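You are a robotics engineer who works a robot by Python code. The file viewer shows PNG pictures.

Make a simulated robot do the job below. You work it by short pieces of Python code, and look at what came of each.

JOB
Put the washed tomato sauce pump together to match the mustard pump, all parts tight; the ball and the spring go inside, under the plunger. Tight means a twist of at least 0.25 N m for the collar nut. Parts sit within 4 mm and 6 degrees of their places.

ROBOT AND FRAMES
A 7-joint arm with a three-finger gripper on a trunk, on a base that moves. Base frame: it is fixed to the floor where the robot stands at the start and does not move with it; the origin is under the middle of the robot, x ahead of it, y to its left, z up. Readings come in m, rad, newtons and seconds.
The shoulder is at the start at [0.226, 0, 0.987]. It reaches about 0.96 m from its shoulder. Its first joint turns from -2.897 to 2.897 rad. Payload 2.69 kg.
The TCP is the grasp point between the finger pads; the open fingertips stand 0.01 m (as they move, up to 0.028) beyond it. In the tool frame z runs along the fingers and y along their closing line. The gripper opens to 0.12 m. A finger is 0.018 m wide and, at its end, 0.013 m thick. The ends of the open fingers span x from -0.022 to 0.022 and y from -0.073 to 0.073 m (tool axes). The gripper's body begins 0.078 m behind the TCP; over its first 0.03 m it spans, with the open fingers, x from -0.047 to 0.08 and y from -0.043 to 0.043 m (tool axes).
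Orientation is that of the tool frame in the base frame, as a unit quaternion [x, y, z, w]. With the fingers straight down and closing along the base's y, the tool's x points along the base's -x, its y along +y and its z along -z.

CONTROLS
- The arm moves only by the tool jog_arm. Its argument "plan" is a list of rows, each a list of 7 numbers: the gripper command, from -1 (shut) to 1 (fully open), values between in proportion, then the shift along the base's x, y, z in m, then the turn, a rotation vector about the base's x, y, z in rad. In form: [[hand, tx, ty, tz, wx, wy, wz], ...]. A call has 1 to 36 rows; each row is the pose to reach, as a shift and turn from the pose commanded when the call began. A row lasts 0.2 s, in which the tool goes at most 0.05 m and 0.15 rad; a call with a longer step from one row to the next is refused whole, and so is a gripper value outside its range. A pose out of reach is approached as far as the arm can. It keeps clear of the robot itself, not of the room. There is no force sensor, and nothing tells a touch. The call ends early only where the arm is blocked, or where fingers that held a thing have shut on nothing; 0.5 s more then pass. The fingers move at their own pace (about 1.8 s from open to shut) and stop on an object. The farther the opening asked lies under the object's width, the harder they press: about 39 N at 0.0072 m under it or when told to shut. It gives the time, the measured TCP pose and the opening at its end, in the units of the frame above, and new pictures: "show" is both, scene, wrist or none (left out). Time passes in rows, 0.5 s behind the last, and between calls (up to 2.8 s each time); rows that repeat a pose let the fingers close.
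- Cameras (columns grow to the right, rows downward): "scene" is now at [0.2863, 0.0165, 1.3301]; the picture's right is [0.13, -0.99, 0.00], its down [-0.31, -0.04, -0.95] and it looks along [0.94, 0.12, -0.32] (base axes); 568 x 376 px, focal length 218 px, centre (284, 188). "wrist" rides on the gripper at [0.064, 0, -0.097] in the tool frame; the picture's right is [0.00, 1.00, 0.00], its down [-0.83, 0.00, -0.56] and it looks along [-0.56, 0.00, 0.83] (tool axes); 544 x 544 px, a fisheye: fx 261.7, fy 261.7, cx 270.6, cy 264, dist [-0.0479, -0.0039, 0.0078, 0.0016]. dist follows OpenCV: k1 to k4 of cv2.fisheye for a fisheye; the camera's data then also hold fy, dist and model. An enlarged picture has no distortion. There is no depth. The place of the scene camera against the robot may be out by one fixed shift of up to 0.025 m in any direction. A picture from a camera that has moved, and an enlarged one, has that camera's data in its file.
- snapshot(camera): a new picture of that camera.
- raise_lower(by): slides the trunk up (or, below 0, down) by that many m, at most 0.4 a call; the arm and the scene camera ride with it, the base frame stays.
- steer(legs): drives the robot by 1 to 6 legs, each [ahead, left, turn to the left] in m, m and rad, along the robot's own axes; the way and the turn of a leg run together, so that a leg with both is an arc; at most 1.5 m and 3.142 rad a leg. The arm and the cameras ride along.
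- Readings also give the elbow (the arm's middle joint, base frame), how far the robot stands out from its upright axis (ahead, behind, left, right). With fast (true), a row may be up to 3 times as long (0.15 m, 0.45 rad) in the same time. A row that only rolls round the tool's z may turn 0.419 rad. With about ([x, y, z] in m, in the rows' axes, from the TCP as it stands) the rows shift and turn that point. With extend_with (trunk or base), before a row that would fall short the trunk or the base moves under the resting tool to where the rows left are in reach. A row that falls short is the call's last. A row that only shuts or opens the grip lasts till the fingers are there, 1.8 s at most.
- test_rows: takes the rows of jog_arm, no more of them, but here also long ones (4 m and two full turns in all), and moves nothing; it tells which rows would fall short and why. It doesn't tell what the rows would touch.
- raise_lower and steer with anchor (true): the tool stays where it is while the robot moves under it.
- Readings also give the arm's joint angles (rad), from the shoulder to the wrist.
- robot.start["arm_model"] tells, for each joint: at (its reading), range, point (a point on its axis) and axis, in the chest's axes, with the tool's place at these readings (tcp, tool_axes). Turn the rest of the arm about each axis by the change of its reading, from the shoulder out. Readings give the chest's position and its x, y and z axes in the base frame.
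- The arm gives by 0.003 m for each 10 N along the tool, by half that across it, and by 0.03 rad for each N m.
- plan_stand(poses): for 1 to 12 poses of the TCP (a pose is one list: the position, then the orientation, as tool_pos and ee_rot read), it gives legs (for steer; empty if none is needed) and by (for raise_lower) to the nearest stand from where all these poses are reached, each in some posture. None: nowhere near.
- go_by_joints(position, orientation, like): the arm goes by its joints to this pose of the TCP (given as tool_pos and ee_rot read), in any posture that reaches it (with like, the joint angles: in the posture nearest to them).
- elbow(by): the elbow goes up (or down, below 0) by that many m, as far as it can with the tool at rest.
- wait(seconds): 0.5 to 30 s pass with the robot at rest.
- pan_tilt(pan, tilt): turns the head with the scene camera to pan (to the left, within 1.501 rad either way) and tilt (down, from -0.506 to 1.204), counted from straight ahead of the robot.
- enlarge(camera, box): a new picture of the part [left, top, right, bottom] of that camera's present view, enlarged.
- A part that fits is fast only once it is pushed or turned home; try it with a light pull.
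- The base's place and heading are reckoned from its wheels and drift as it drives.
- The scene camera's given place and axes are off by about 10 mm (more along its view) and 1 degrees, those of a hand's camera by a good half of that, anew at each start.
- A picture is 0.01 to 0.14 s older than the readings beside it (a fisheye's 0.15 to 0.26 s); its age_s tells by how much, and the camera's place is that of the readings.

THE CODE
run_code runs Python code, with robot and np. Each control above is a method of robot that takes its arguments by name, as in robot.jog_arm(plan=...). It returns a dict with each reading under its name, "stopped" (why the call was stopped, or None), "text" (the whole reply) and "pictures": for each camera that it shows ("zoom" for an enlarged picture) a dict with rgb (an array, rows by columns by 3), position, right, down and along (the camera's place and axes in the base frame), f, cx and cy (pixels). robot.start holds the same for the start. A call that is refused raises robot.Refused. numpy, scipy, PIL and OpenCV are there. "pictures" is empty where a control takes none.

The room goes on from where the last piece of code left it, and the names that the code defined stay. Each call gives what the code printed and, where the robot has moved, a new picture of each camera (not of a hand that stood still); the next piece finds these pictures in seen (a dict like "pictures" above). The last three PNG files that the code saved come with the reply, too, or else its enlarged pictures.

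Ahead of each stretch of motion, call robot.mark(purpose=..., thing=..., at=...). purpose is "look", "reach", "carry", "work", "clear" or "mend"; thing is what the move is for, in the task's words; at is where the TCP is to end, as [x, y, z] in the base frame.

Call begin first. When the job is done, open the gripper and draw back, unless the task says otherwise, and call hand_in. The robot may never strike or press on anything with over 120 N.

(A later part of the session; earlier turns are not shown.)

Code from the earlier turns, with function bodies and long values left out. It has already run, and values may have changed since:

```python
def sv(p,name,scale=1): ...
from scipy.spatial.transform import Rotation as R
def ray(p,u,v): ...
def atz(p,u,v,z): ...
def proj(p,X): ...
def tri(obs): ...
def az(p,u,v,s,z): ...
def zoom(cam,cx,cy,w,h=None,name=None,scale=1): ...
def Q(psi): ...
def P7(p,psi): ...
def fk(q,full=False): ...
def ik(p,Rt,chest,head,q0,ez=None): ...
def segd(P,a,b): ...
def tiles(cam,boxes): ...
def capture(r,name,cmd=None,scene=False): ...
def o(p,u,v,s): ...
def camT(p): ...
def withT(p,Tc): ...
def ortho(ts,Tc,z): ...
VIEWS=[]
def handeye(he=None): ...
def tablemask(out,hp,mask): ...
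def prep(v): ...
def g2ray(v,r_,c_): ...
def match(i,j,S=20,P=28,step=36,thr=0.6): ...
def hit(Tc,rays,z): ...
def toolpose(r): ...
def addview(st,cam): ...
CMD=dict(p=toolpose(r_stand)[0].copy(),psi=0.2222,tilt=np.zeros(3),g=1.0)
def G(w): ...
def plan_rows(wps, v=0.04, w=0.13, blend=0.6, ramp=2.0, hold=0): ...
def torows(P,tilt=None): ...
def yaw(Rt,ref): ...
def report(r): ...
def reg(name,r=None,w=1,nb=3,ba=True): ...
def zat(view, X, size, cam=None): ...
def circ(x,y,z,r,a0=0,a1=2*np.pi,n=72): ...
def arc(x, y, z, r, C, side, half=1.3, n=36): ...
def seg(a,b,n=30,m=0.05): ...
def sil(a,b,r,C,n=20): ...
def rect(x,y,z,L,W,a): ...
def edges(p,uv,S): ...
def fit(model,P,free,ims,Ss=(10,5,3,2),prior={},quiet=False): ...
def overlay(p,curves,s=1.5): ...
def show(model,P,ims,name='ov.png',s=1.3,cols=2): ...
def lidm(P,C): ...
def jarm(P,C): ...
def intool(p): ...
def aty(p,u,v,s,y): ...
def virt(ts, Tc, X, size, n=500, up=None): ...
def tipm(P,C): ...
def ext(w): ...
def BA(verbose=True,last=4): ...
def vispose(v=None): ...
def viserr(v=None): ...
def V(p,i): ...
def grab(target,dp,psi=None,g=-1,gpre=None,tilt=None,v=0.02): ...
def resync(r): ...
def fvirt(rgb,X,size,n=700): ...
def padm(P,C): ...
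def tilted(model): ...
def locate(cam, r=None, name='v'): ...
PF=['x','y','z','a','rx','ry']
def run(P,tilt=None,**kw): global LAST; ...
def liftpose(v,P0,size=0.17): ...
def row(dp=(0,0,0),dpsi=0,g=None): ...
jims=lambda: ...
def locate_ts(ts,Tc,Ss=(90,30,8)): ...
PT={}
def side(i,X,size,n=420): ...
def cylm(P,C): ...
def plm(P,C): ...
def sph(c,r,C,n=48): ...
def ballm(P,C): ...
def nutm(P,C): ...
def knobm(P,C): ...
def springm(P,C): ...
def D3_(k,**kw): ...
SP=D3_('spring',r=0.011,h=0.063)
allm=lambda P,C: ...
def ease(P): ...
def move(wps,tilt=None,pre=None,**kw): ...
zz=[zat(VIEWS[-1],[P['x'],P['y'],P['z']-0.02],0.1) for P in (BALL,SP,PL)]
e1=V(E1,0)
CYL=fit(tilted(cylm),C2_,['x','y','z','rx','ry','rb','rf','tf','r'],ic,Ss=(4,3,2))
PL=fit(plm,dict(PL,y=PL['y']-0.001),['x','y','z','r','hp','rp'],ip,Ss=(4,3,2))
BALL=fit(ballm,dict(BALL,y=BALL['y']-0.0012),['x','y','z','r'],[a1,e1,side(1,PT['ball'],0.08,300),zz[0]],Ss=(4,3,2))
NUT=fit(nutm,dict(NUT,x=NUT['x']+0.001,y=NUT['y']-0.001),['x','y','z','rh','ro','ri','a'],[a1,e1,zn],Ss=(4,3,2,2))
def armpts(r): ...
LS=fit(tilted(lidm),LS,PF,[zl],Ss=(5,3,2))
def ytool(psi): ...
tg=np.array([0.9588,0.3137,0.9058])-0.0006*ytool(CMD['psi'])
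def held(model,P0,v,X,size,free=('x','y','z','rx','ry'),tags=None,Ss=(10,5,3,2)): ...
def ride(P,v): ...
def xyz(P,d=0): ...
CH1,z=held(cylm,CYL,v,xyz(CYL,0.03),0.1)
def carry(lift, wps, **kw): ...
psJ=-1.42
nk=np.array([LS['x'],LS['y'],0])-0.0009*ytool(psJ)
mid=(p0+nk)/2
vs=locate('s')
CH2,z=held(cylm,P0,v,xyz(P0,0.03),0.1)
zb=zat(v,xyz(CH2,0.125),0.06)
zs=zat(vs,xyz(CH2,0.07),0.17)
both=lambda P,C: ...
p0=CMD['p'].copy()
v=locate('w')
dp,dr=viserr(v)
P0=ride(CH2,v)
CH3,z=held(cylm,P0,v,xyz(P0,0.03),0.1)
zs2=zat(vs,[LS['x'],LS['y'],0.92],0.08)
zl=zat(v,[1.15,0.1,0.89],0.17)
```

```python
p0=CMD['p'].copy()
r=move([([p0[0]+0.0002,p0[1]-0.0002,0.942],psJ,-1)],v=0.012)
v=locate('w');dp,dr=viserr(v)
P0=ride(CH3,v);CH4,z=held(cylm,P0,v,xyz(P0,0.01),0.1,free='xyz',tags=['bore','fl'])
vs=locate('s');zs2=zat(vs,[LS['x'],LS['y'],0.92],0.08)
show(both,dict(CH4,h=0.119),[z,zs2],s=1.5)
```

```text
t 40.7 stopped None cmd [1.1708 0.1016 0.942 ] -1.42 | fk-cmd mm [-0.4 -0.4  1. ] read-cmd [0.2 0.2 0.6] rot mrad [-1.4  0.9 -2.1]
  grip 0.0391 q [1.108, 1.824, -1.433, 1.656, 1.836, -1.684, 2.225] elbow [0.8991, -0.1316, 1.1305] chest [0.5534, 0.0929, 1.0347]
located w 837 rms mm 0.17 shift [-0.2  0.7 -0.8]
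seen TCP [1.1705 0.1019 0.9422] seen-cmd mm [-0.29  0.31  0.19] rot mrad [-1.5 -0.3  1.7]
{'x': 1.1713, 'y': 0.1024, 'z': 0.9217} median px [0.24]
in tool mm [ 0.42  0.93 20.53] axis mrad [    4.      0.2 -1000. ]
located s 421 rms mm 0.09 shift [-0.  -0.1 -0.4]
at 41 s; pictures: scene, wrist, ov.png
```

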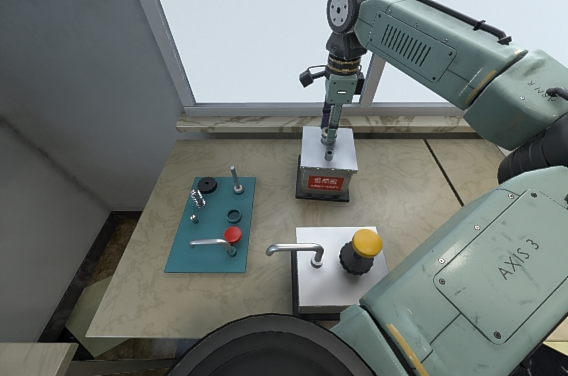

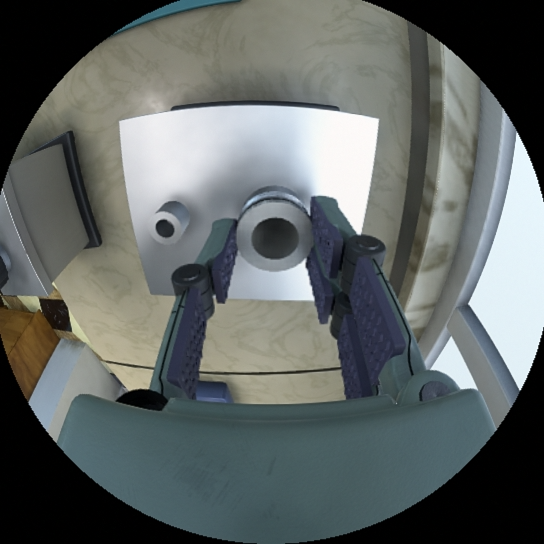

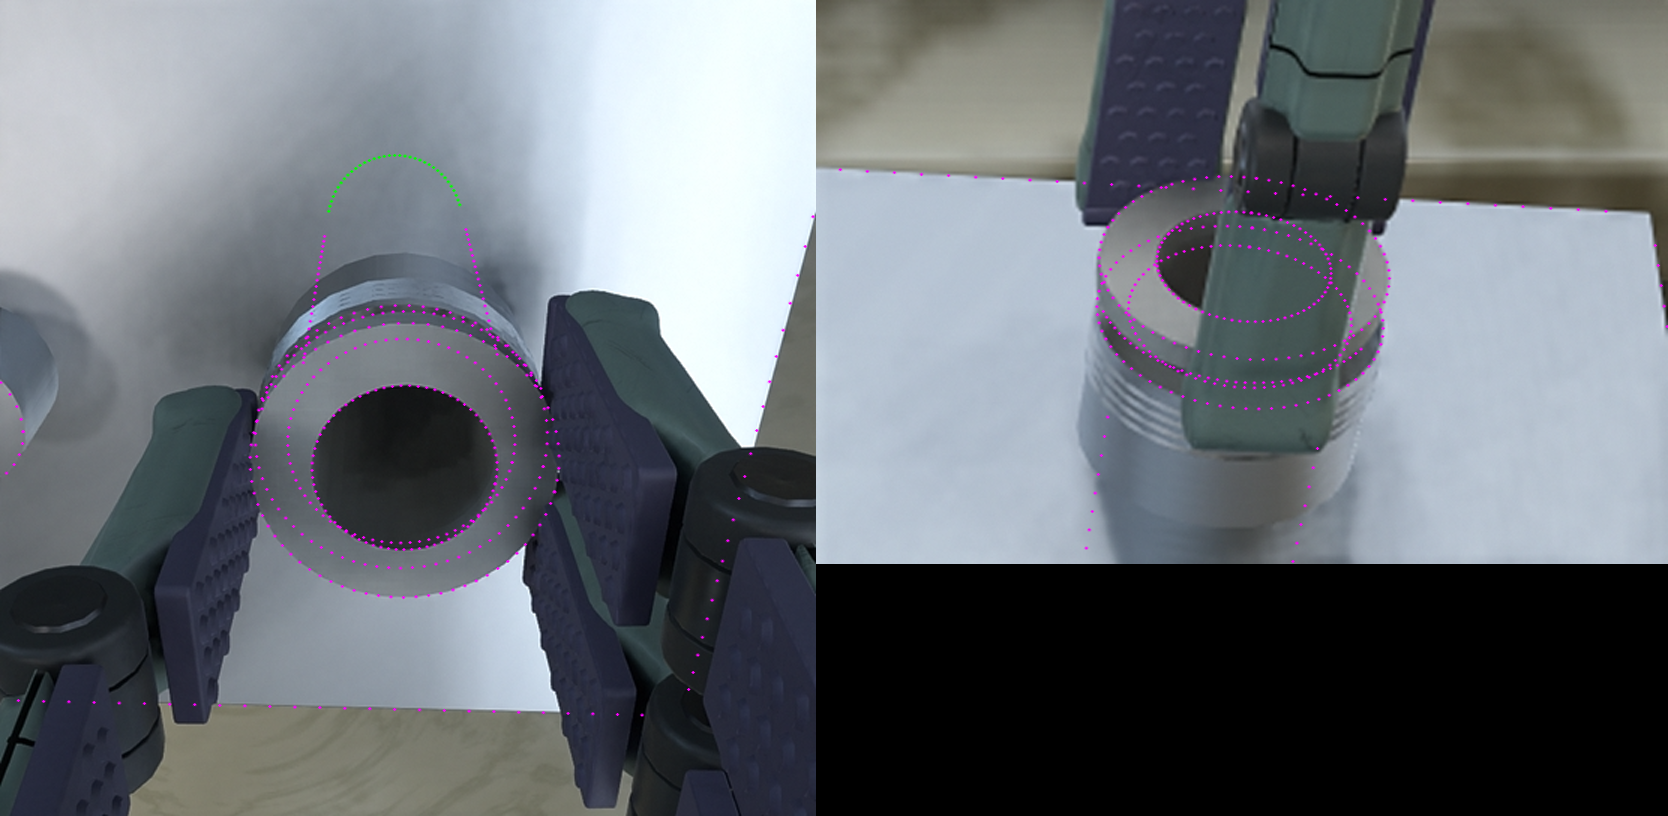

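```python
robot.mark(purpose='clear',thing='pump cylinder',at=list(CMD['p']))
r=run([row(g=G(0.054))])
robot.mark(purpose='reach',thing='ball',at=[BALL['x'],BALL['y'],0.811])
p0=CMD['p'].copy();g=G(0.034);psB=-0.1;b=xyz(BALL)-0.001*ytool(psB)
r=move([(p0+[0,0,0.035],psJ,G(0.054)),([1.06,0.24,0.965],-0.8,G(0.045)),([b[0],b[1],0.90],psB,g),([b[0],b[1],0.835],psB,g)],v=0.033)
v=locate('w');dp,dr=viserr(v)
z=zat(v,xyz(BALL),0.07);B2_=fit(ballm,BALL,['x','y','z','r'],[z,zz[0],side(1,PT['ball'],0.08,300),e1],Ss=(5,3,2))
zsp=zat(v,xyz(SP,0.025),0.09)
vs=locate('s');zs2=zat(vs,[LS['x'],LS['y'],0.92],0.08)
CS=fit(cylm,dict(CH4,z=0.9173,rx=0,ry=0),['x','y','z'],[(zs2,['bore','fl'])],Ss=(4,3,2))
SP.update(x=0.9774,y=0.4187,z=0.8265,h=0.06)
show(lambda P,C:ballm(B2_,C)+springm(SP,C)+cylm(CS,C),None,[z,zsp,zs2,e1],s=1.4)
```

```text
t 41.5 stopped None cmd [1.1708 0.1016 0.942 ] -1.42 | fk-cmd mm [-0.2 -0.7  0.4] read-cmd [0.2 0.2 0.4] rot mrad [-1.3  0.8 -2.3]
  grip 0.0541 q [1.108, 1.822, -1.433, 1.656, 1.834, -1.684, 2.225] elbow [0.8991, -0.1316, 1.1305] chest [0.5534, 0.0929, 1.0347]
t 45.5 stopped None cmd [0.9231 0.4071 0.835 ] -0.1 | fk-cmd mm [-0.2  0.2  0.5] read-cmd [0.9 0.4 0.1] rot mrad [-1.8  1.9 -2.1]
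  grip 0.0356 q [0.489, 1.719, -1.546, 2.162, 1.71, -1.51, 1.995] elbow [1.0039, 0.0559, 1.0885] chest [0.5534, 0.0929, 1.035]
located w 530 rms mm 0.18 shift [ 0.6 -0.8  2.4]
seen TCP [0.9235 0.4066 0.838 ] seen-cmd mm [ 0.43 -0.44  2.97] rot mrad [-3.   1.1  1.9]
{'x': 0.9233, 'y': 0.408, 'z': 0.7892, 'r': 0.0076} median px [0.44, 0.77, 0.61, 0.52]
located s 275 rms mm 0.1 shift [ 0.   0.  -0.3]
{'x': 1.1813, 'y': 0.1016, 'z': 0.9091} median px [0.66]
at 46 s; pictures: scene, wrist, ov.png
```

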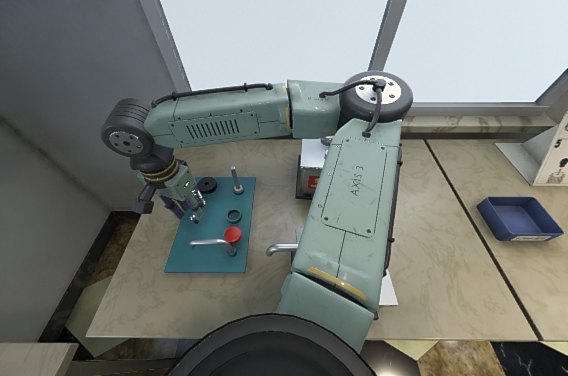

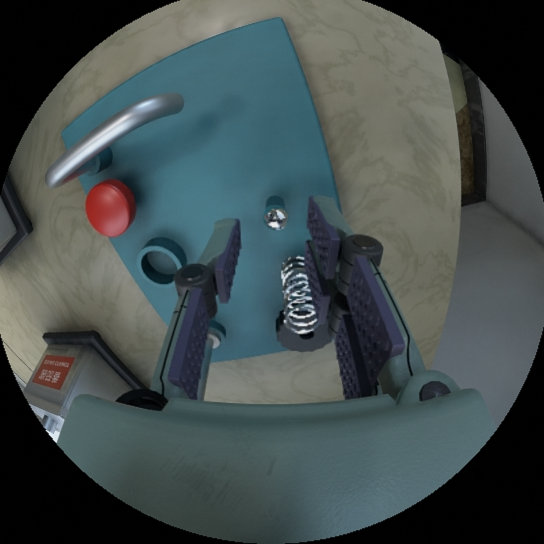

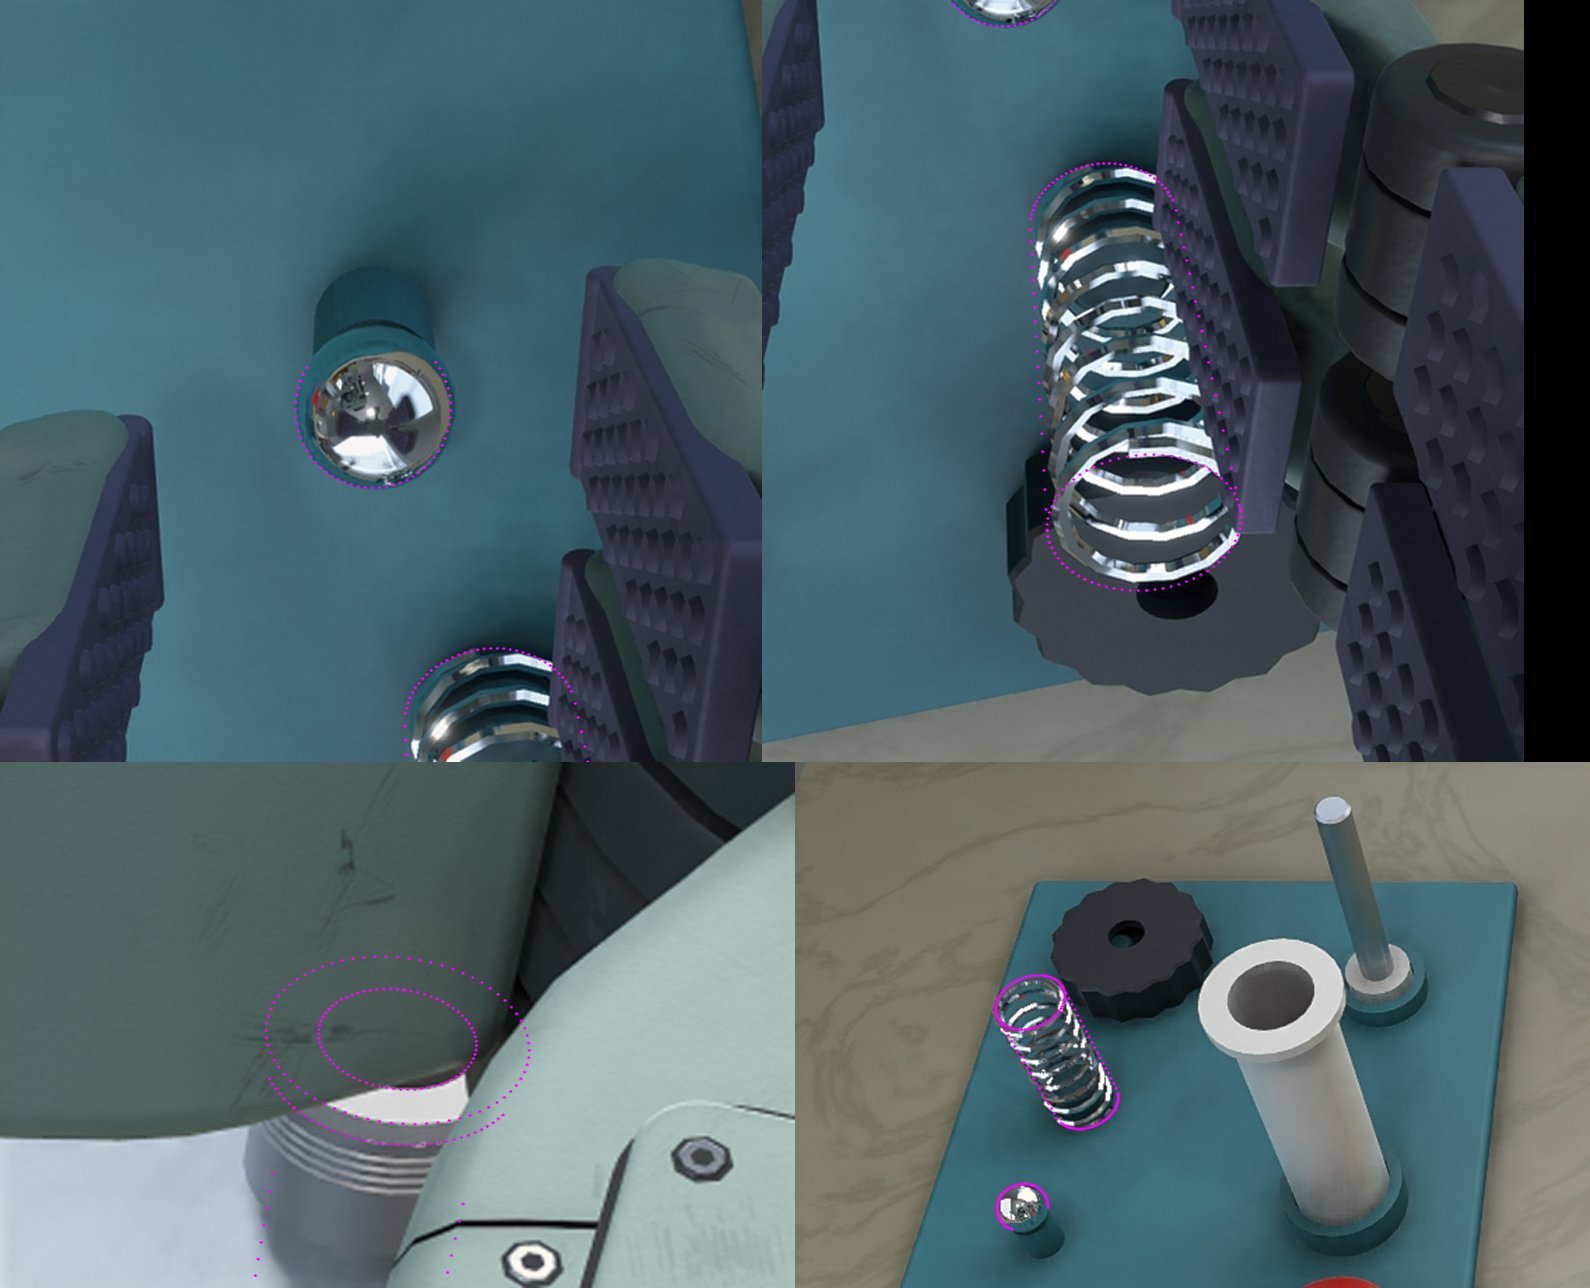

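```python
BALL=B2_;vball=v;zsp_b=zsp
tg=xyz(BALL)-0.001*ytool(psB);tg[2]=0.8106
robot.mark(purpose='reach',thing='ball',at=list(tg))
r=grab(tg,np.array([0.0004,-0.0003,0.0006]),gpre=G(0.028),v=0.01)
v=locate('w');dp,dr=viserr(v)
BH,z=held(ballm,BALL,v,xyz(BALL),0.07,free='xy',Ss=(5,3));show(ballm,BH,[z],s=1.6)
```

```text
t 47.7 stopped None cmd [0.9228 0.4073 0.81  ] -0.1 | fk-cmd mm [-0.7  0.   0.7] read-cmd [0.2 0.1 0.9] rot mrad [-3.3  1.1 -0.6]
  grip 0.015 q [0.482, 1.702, -1.606, 2.168, 1.662, -1.471, 2.002] elbow [1.0066, 0.0578, 1.0791] chest [0.5533, 0.0928, 1.0342]
located w 373 rms mm 0.2 shift [ 0.9 -0.8 -0.7]
seen TCP [0.9229 0.4068 0.81  ] seen-cmd mm [ 0.18 -0.54 -0.04] rot mrad [-1.5  1.5  1.3]
{'x': 0.9229, 'y': 0.4079} median px [1.16]
in tool mm [ 0.11  1.16 20.78] axis mrad [    1.4    -1.7 -1000. ]
at 48 s; pictures: scene, wrist, ov.png
```

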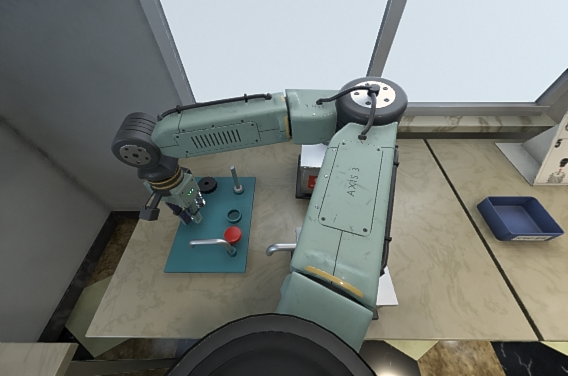

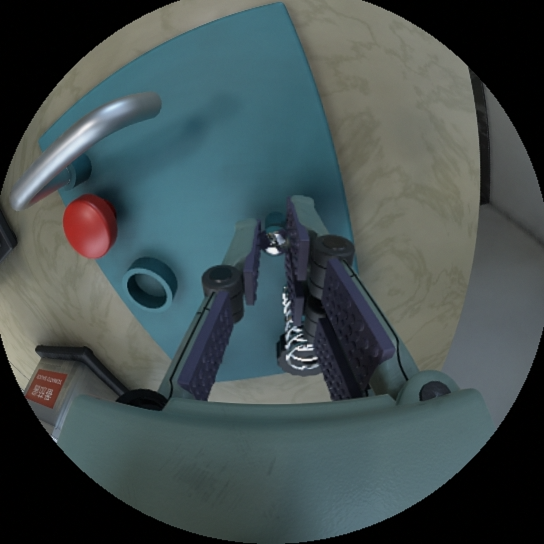

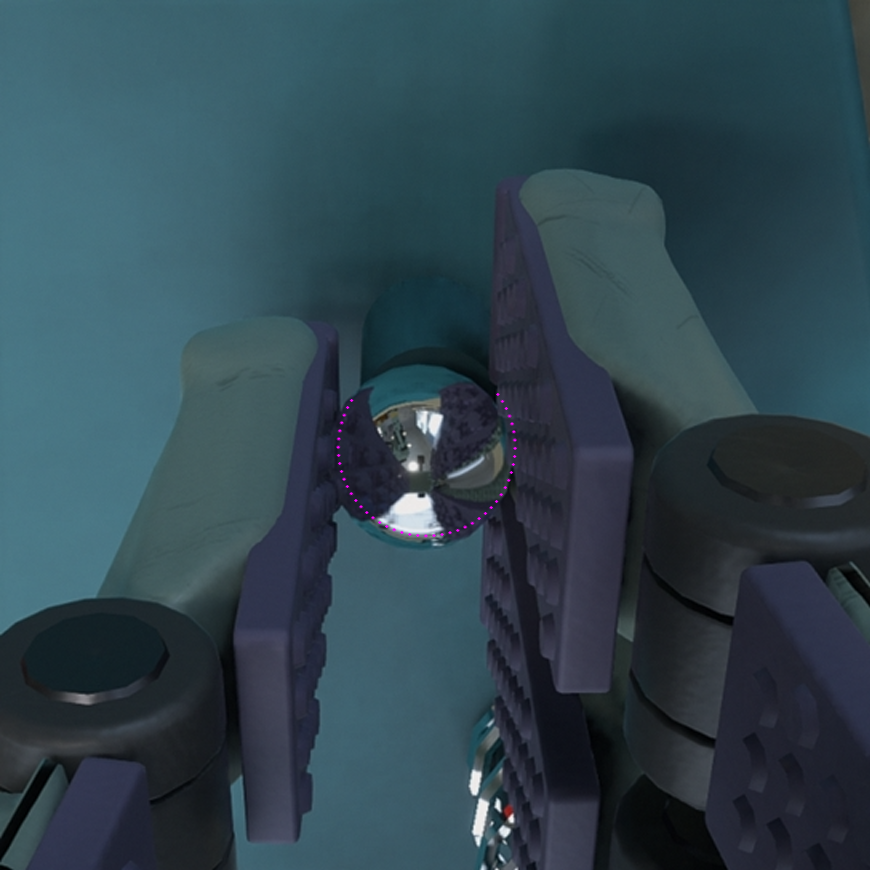

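```python
AX=np.array([1.1712,0.102,0]);ps=-0.75;t=AX-0.001*ytool(ps)
robot.mark(purpose='carry',thing='ball',at=[t[0],t[1],0.9468])
p0=CMD['p'].copy()
r=carry([0.003],[([p0[0],p0[1],0.89],psB,-1),([1.0,0.31,0.955],-0.3,-1),([t[0],t[1],0.97],ps,-1),([t[0],t[1],0.9468],ps,-1)],v=0.03,w=0.1,ramp=3)
v=locate('w');dp,dr=viserr(v);vs=locate('s')
P0=ride(BH,v);P0['r']=0.008;BH2,z=held(ballm,P0,v,xyz(P0),0.08,free='xy',Ss=(8,5,3))
CS=dict(CH4,x=AX[0],y=AX[1],z=0.9173,rx=0,ry=0);zs2=zat(vs,[LS['x'],LS['y'],0.92],0.08)
show(lambda P,C:ballm(BH2,C)+cylm(CS,C)[:2],None,[z,zs2],s=1.5)
```

```text
t 52.5 stopped None cmd [1.1705 0.1013 0.9468] -0.75 | fk-cmd mm [-0.8 -0.4  0.5] read-cmd [ 0.5 -0.1  0.5] rot mrad [-3.7  1.3  0.4]
  grip 0.015 q [1.093, 1.751, -1.356, 1.653, 1.77, -1.77, 1.571] elbow [0.9084, -0.1303, 1.1075] chest [0.5547, 0.0933, 1.0344]
located w 864 rms mm 0.16 shift [ 0.4 -0.   0.6]
seen TCP [1.17   0.1011 0.9478] seen-cmd mm [-0.47 -0.18  1.  ] rot mrad [-1.5  2.4  2. ]
located s 416 rms mm 0.11 shift [-0.  -0.   0.6]
{'x': 1.1708, 'y': 0.1018} median px [0.81]
in tool mm [-0.09  1.05 20.78] axis mrad [    1.4    -1.7 -1000. ]
at 53 s; pictures: scene, wrist, ov.png
```

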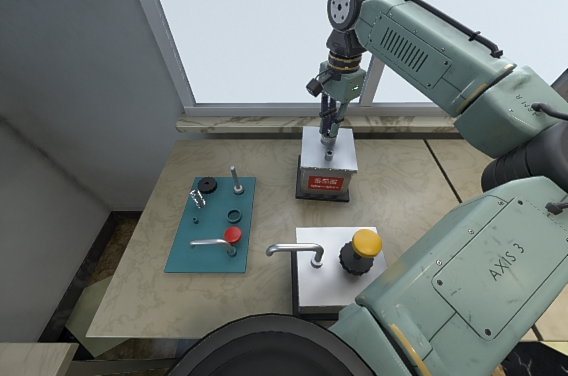

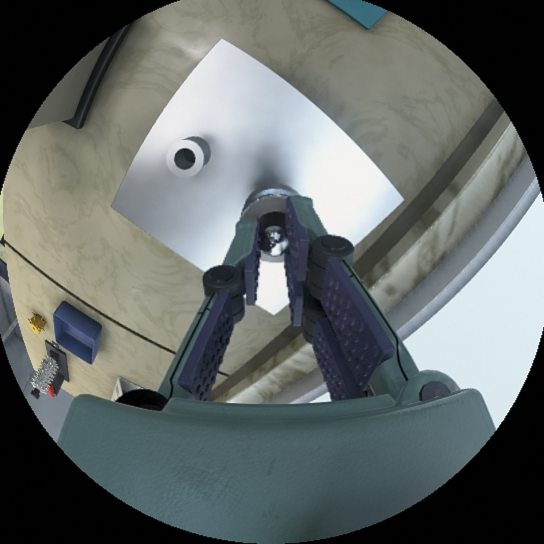

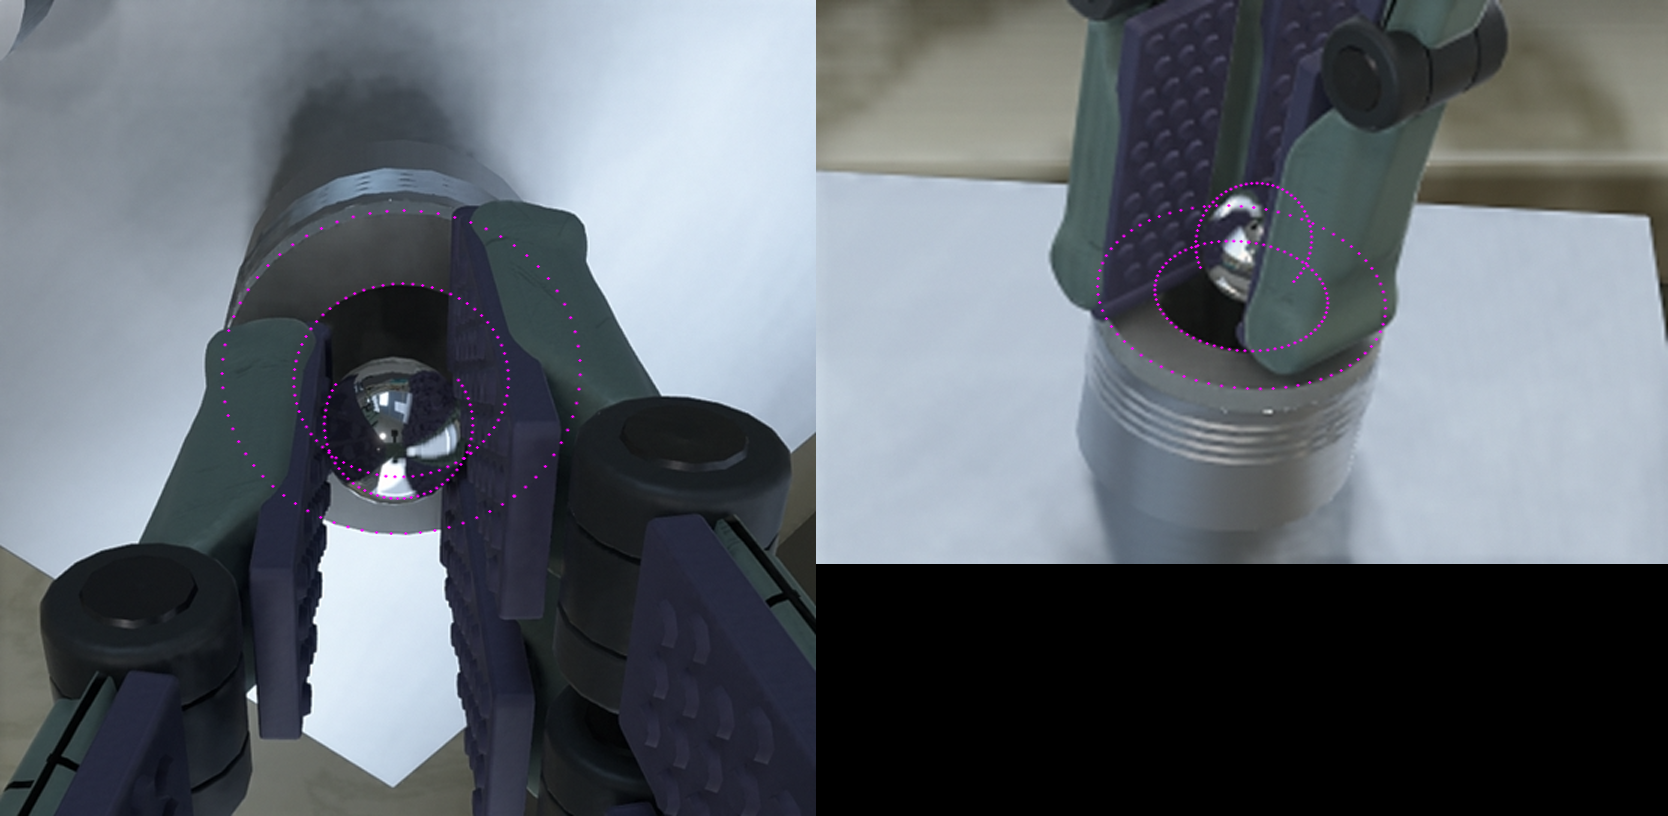

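```python
robot.mark(purpose='clear',thing='ball',at=list(CMD['p']))
r=run([row(g=G(0.023))])
z=zat(v,xyz(CS),0.08);zs2=zat(vs,[LS['x'],LS['y'],0.9],0.2);show(None,None,[z,zs2],s=1.4)
```

```text
t 53.3 stopped None cmd [1.1705 0.1013 0.9468] -0.75 | fk-cmd mm [-0.6 -0.4 -0.2] read-cmd [ 0.5 -0.1  0.4] rot mrad [-3.5  1.4  0.1]
  grip 0.0228 q [1.093, 1.751, -1.358, 1.653, 1.77, -1.768, 1.571] elbow [0.9084, -0.1303, 1.1075] chest [0.5547, 0.0933, 1.0344]
at 53 s; pictures: scene, wrist, ov.png
```

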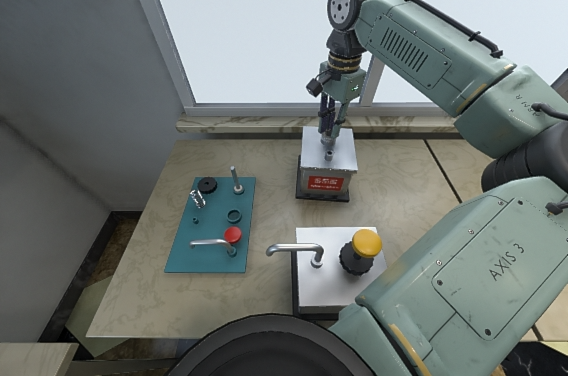

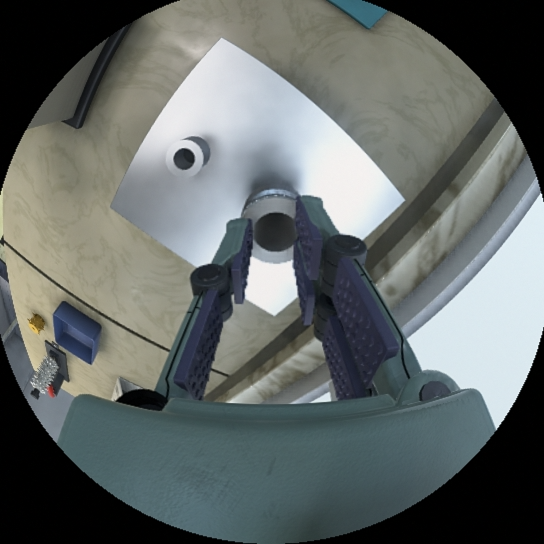

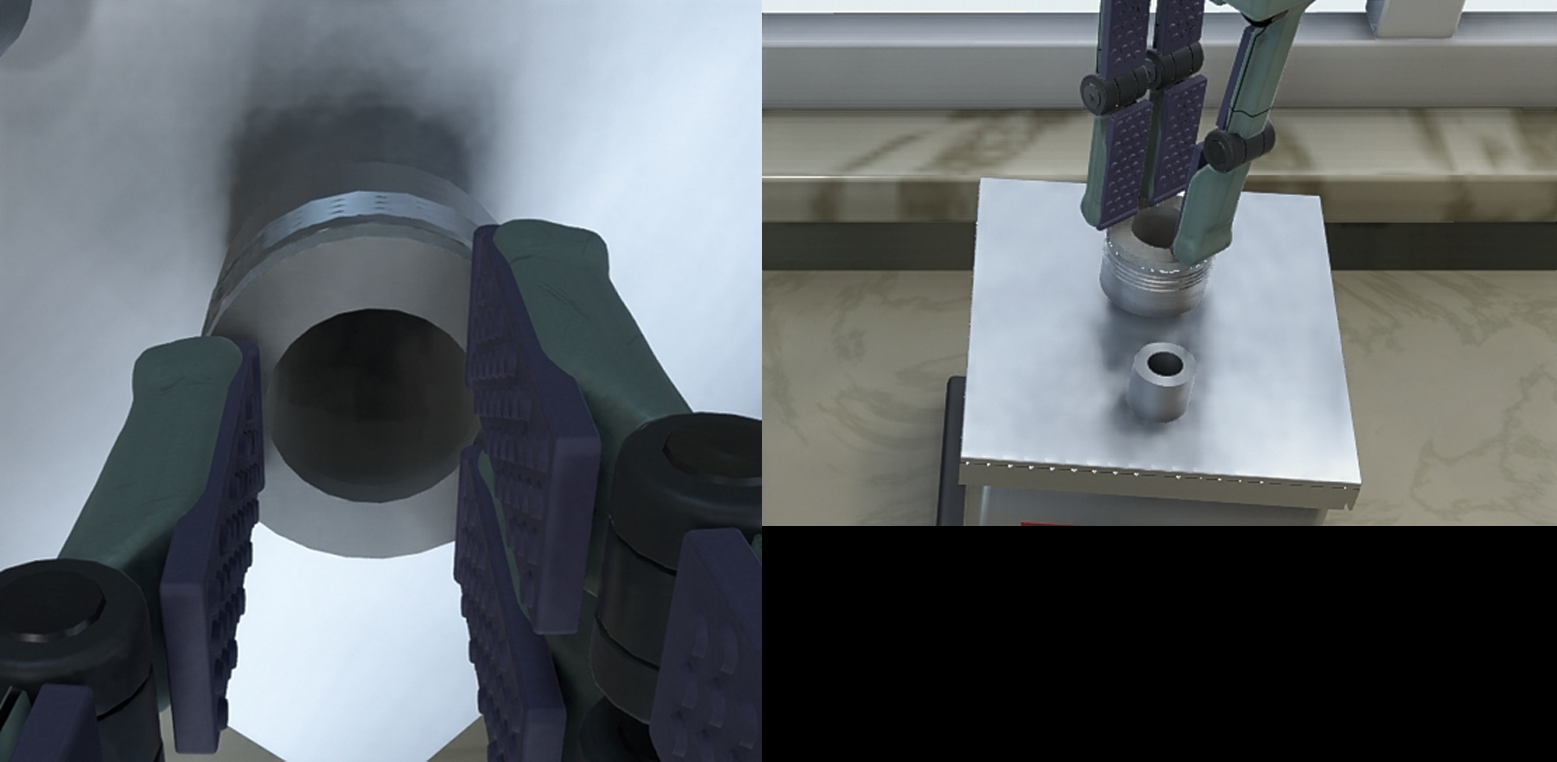

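```python
SP.update(x=0.9772,y=0.419,r=0.0105)
psS=-0.3;b=xyz(SP)-0.001*ytool(psS);g=G(0.04)
robot.mark(purpose='reach',thing='spring',at=[b[0],b[1],0.835])
p0=CMD['p'].copy()
r=move([(p0+[-0.01,0.015,0.025],-0.73,G(0.026)),([1.03,0.33,0.945],-0.4,g),([b[0],b[1],0.90],psS,g),([b[0],b[1],0.861],psS,g)],v=0.033,ramp=3)
v=locate('w');dp,dr=viserr(v)
z=zat(v,xyz(SP,0.02),0.07);zn2=zat(v,xyz(NUT),0.07);zp2=zat(v,xyz(PL,0.04),0.11)
show(lambda P,C:springm(SP,C)+nutm(NUT,C)+plm(PL,C),None,[z,zsp_b,zn2,zp2],s=1.5)
```

```text
t 57.1 stopped None cmd [0.9769 0.418  0.861 ] -0.3 | fk-cmd mm [-0.5  0.5  0.8] read-cmd [-0.1  0.1  0.6] rot mrad [ 2.2 -1.7 -1.7]
  grip 0.0397 q [0.485, 1.747, -1.515, 2.0, 1.752, -1.546, 2.042] elbow [1.0037, 0.0566, 1.0986] chest [0.5532, 0.0926, 1.0342]
located w 717 rms mm 0.18 shift [ 0.5 -1.   1.3]
seen TCP [0.9768 0.4177 0.863 ] seen-cmd mm [-0.11 -0.33  2.  ] rot mrad [ 2.6 -1.1  0.1]
at 57 s; pictures: scene, wrist, ov.png
```

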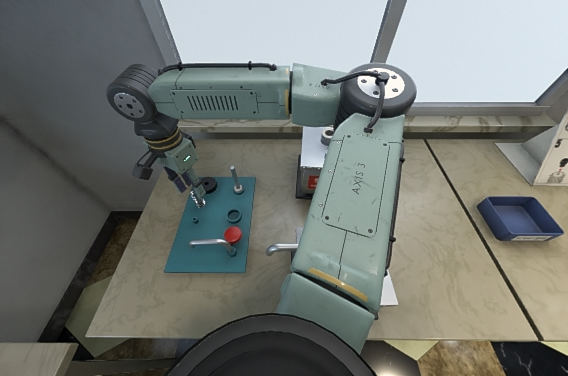

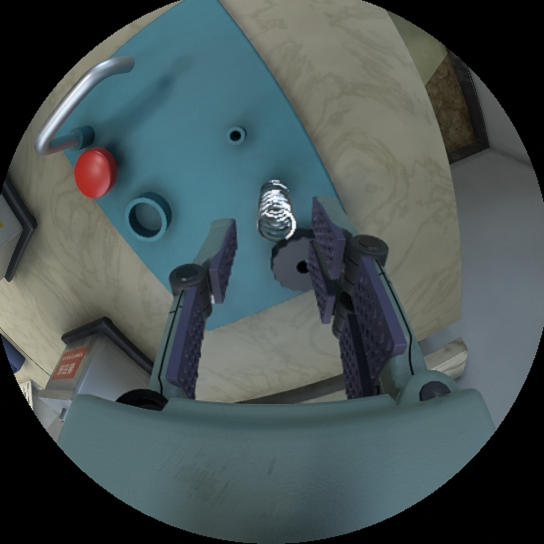

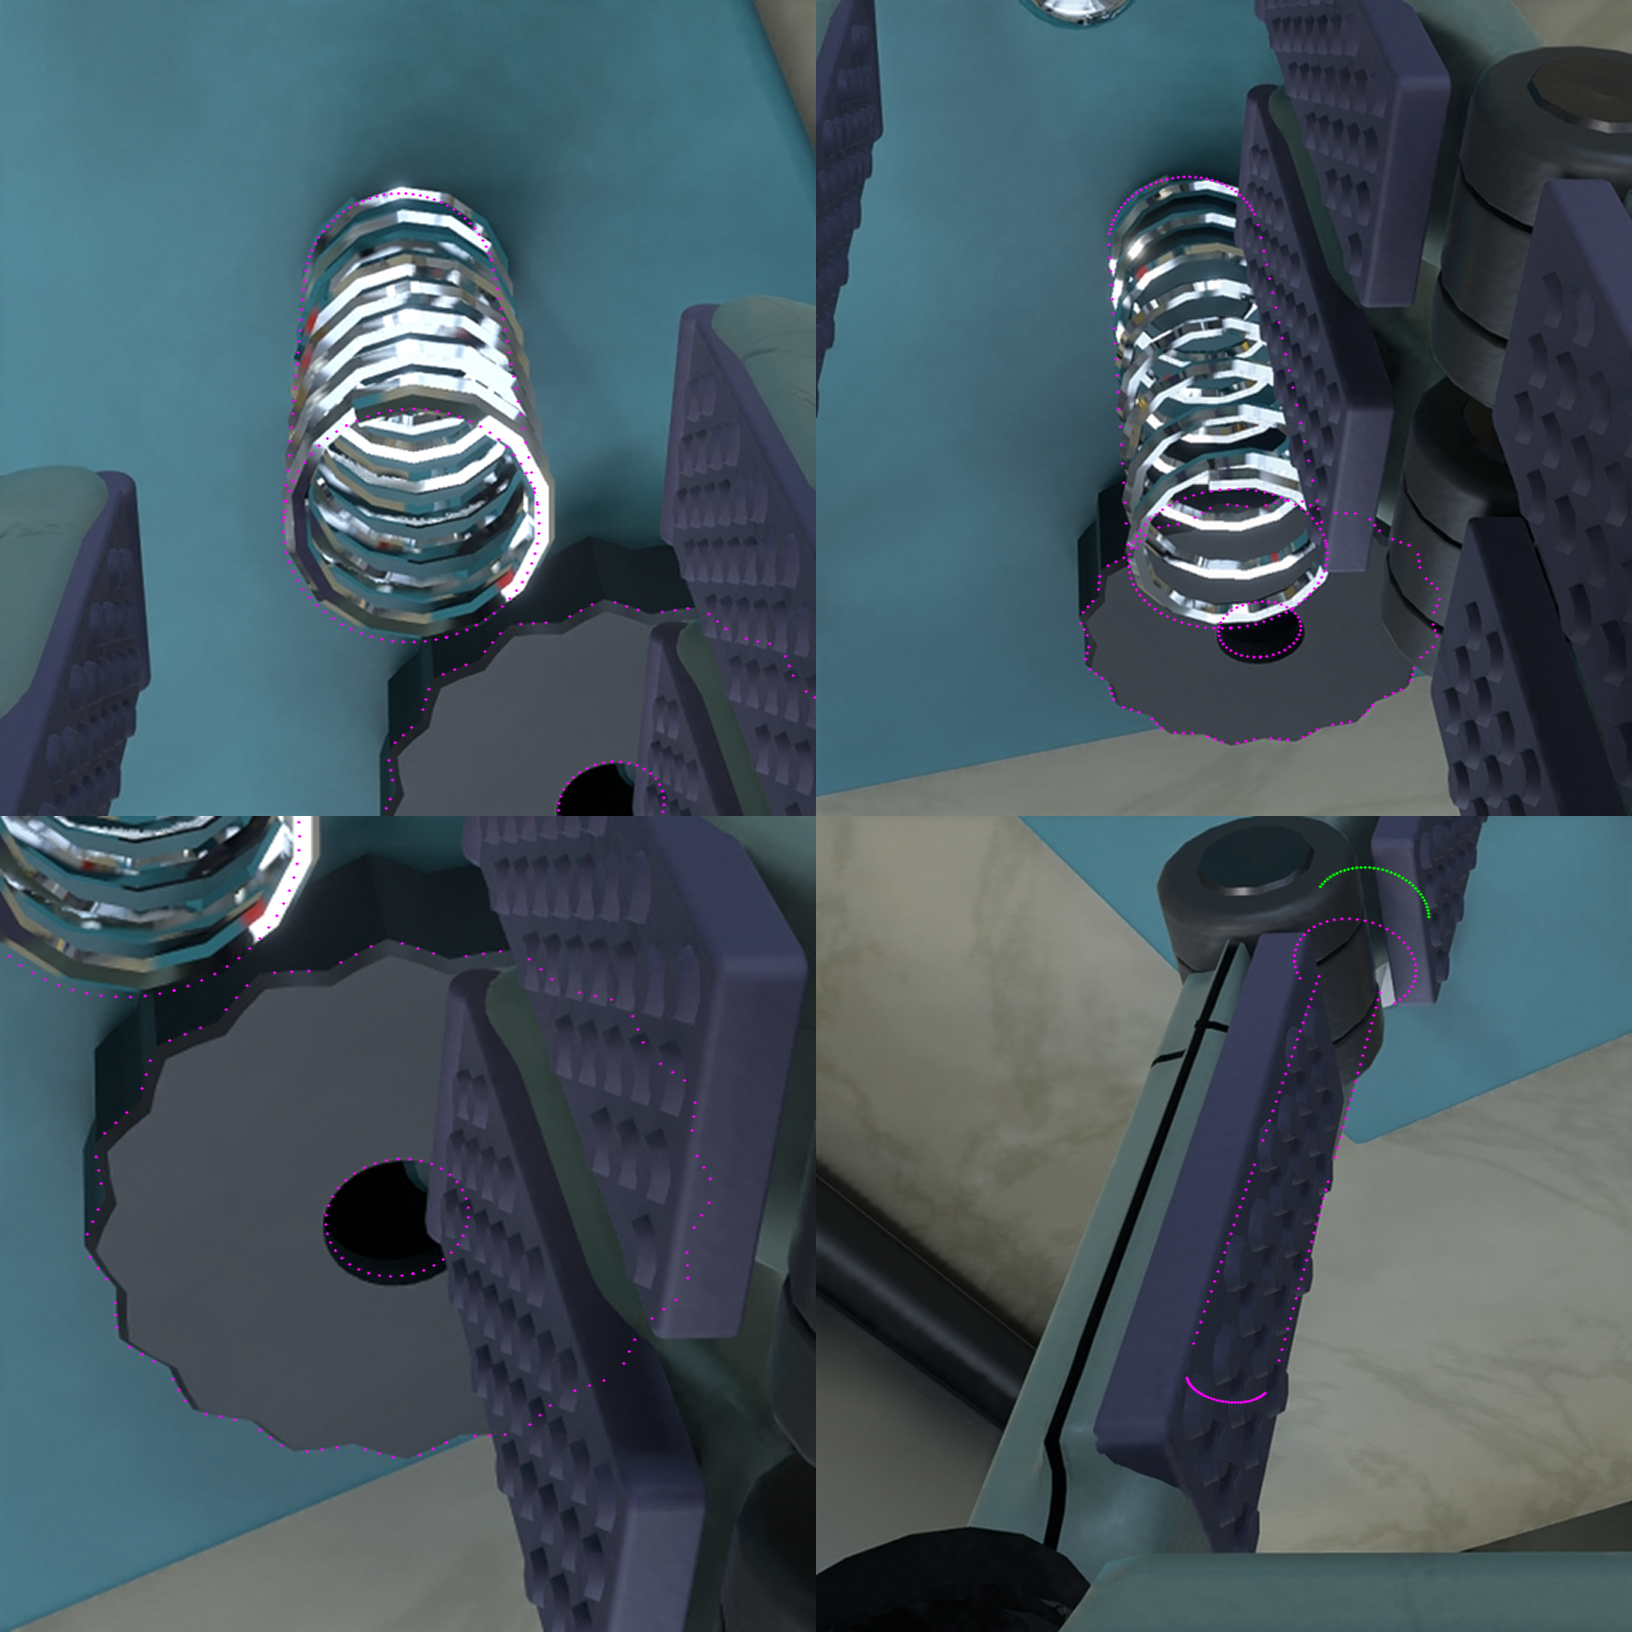

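```python
SP.update(x=0.9772,y=0.4195,r=0.011,z=0.8255)
tg=xyz(SP)-0.001*ytool(psS);tg[2]=0.8355
robot.mark(purpose='reach',thing='spring',at=list(tg))
gS=G(0.016)
r=grab(tg,np.array([0,-0.0004,0.0003]),gpre=G(0.034),g=gS,v=0.01)
v=locate('w');dp,dr=viserr(v)
z=zat(v,xyz(SP,0.02),0.07);show(springm,SP,[z],s=1.5)
p,Rv=vispose(v);SH=dict(SP,_t=Rv.T@(xyz(SP)-p),_u=Rv.T@[0,0,1]);print(SH['_t'])
```

```text
t 59.5 stopped None cmd [0.9769 0.4189 0.8352] -0.3 | fk-cmd mm [-0.8 -0.4  0.6] read-cmd [ 0.6 -1.2  1. ] rot mrad [ 1.5  0.9 -2. ]
  grip 0.0219 q [0.482, 1.71, -1.56, 2.009, 1.702, -1.52, 2.049] elbow [1.0061, 0.0572, 1.0846] chest [0.5531, 0.0926, 1.0342]
located w 616 rms mm 0.18 shift [ 0.9 -0.9 -0.2]
seen TCP [0.9771 0.4178 0.8356] seen-cmd mm [ 0.16 -1.13  0.39] rot mrad [ 3.1  0.5 -0.9]
[0.0004 0.0016 0.0101]
at 60 s; pictures: scene, wrist, ov.png
```

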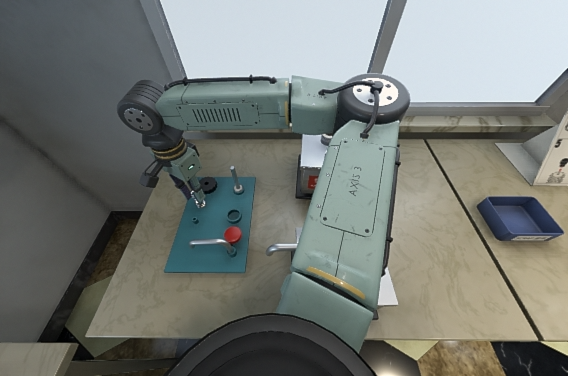

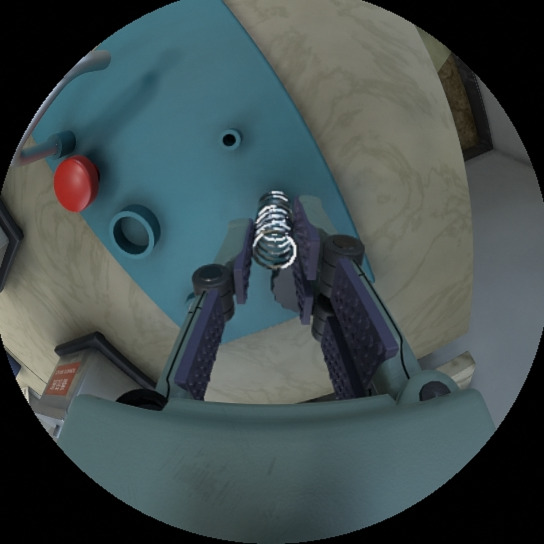

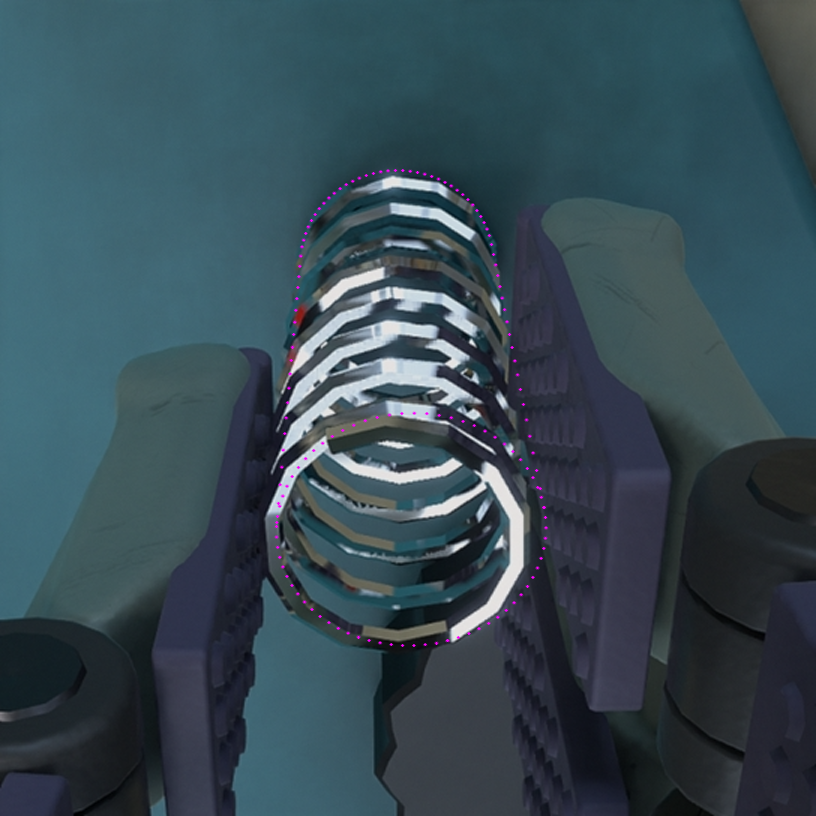

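```python
SH['_t']=np.array([0.0001,0.0007,0.0101]);SH['_u']=np.array([0,-0.008,-1])
ps=-1.2;t=AX-0.0011*ytool(ps)+[0.0003,0.0001,0]
robot.mark(purpose='carry',thing='spring',at=[t[0],t[1],0.947])
p0=CMD['p'].copy();m=p0+(t-p0)*0.35
r=carry([0.002,0.006],[([p0[0],p0[1],0.945],psS,gS),([m[0],m[1],1.005],-0.6,gS),([t[0],t[1],1.015],ps,gS),([t[0],t[1],0.9935],ps,gS)],v=0.03,w=0.1,ramp=3)
v=locate('w');dp,dr=viserr(v);vs=locate('s')
S2=ride(SH,v);print(xyz(S2,0.06))
z=zat(v,xyz(S2,0.04),0.08);zs2=zat(vs,[LS['x'],LS['y'],0.935],0.08)
show(lambda P,C:tilted(springm)(S2,C)+cylm(CS,C)[:2],None,[z,zs2],s=1.7)
```

```text
t 64.8 stopped None cmd [1.1705 0.1017 0.9935] -1.2 | fk-cmd mm [-0.5  0.5 -0.8] read-cmd [ 0.5 -0.   1.2] rot mrad [2.  3.6 5.1]
  grip 0.0219 q [1.08, 1.834, -1.326, 1.59, 1.85, -1.803, 1.993] elbow [0.9031, -0.1245, 1.1376] chest [0.5539, 0.0922, 1.0353]
located w 1011 rms mm 0.17 shift [ 0.6 -0.5  0.5]
seen TCP [1.1708 0.1018 0.9932] seen-cmd mm [ 0.28  0.06 -0.32] rot mrad [2.2 1.9 5.7]
located s 405 rms mm 0.11 shift [ 0.  -0.   0.4]
[1.1717 0.1024 0.9231]
at 65 s; pictures: scene, wrist, ov.png
```

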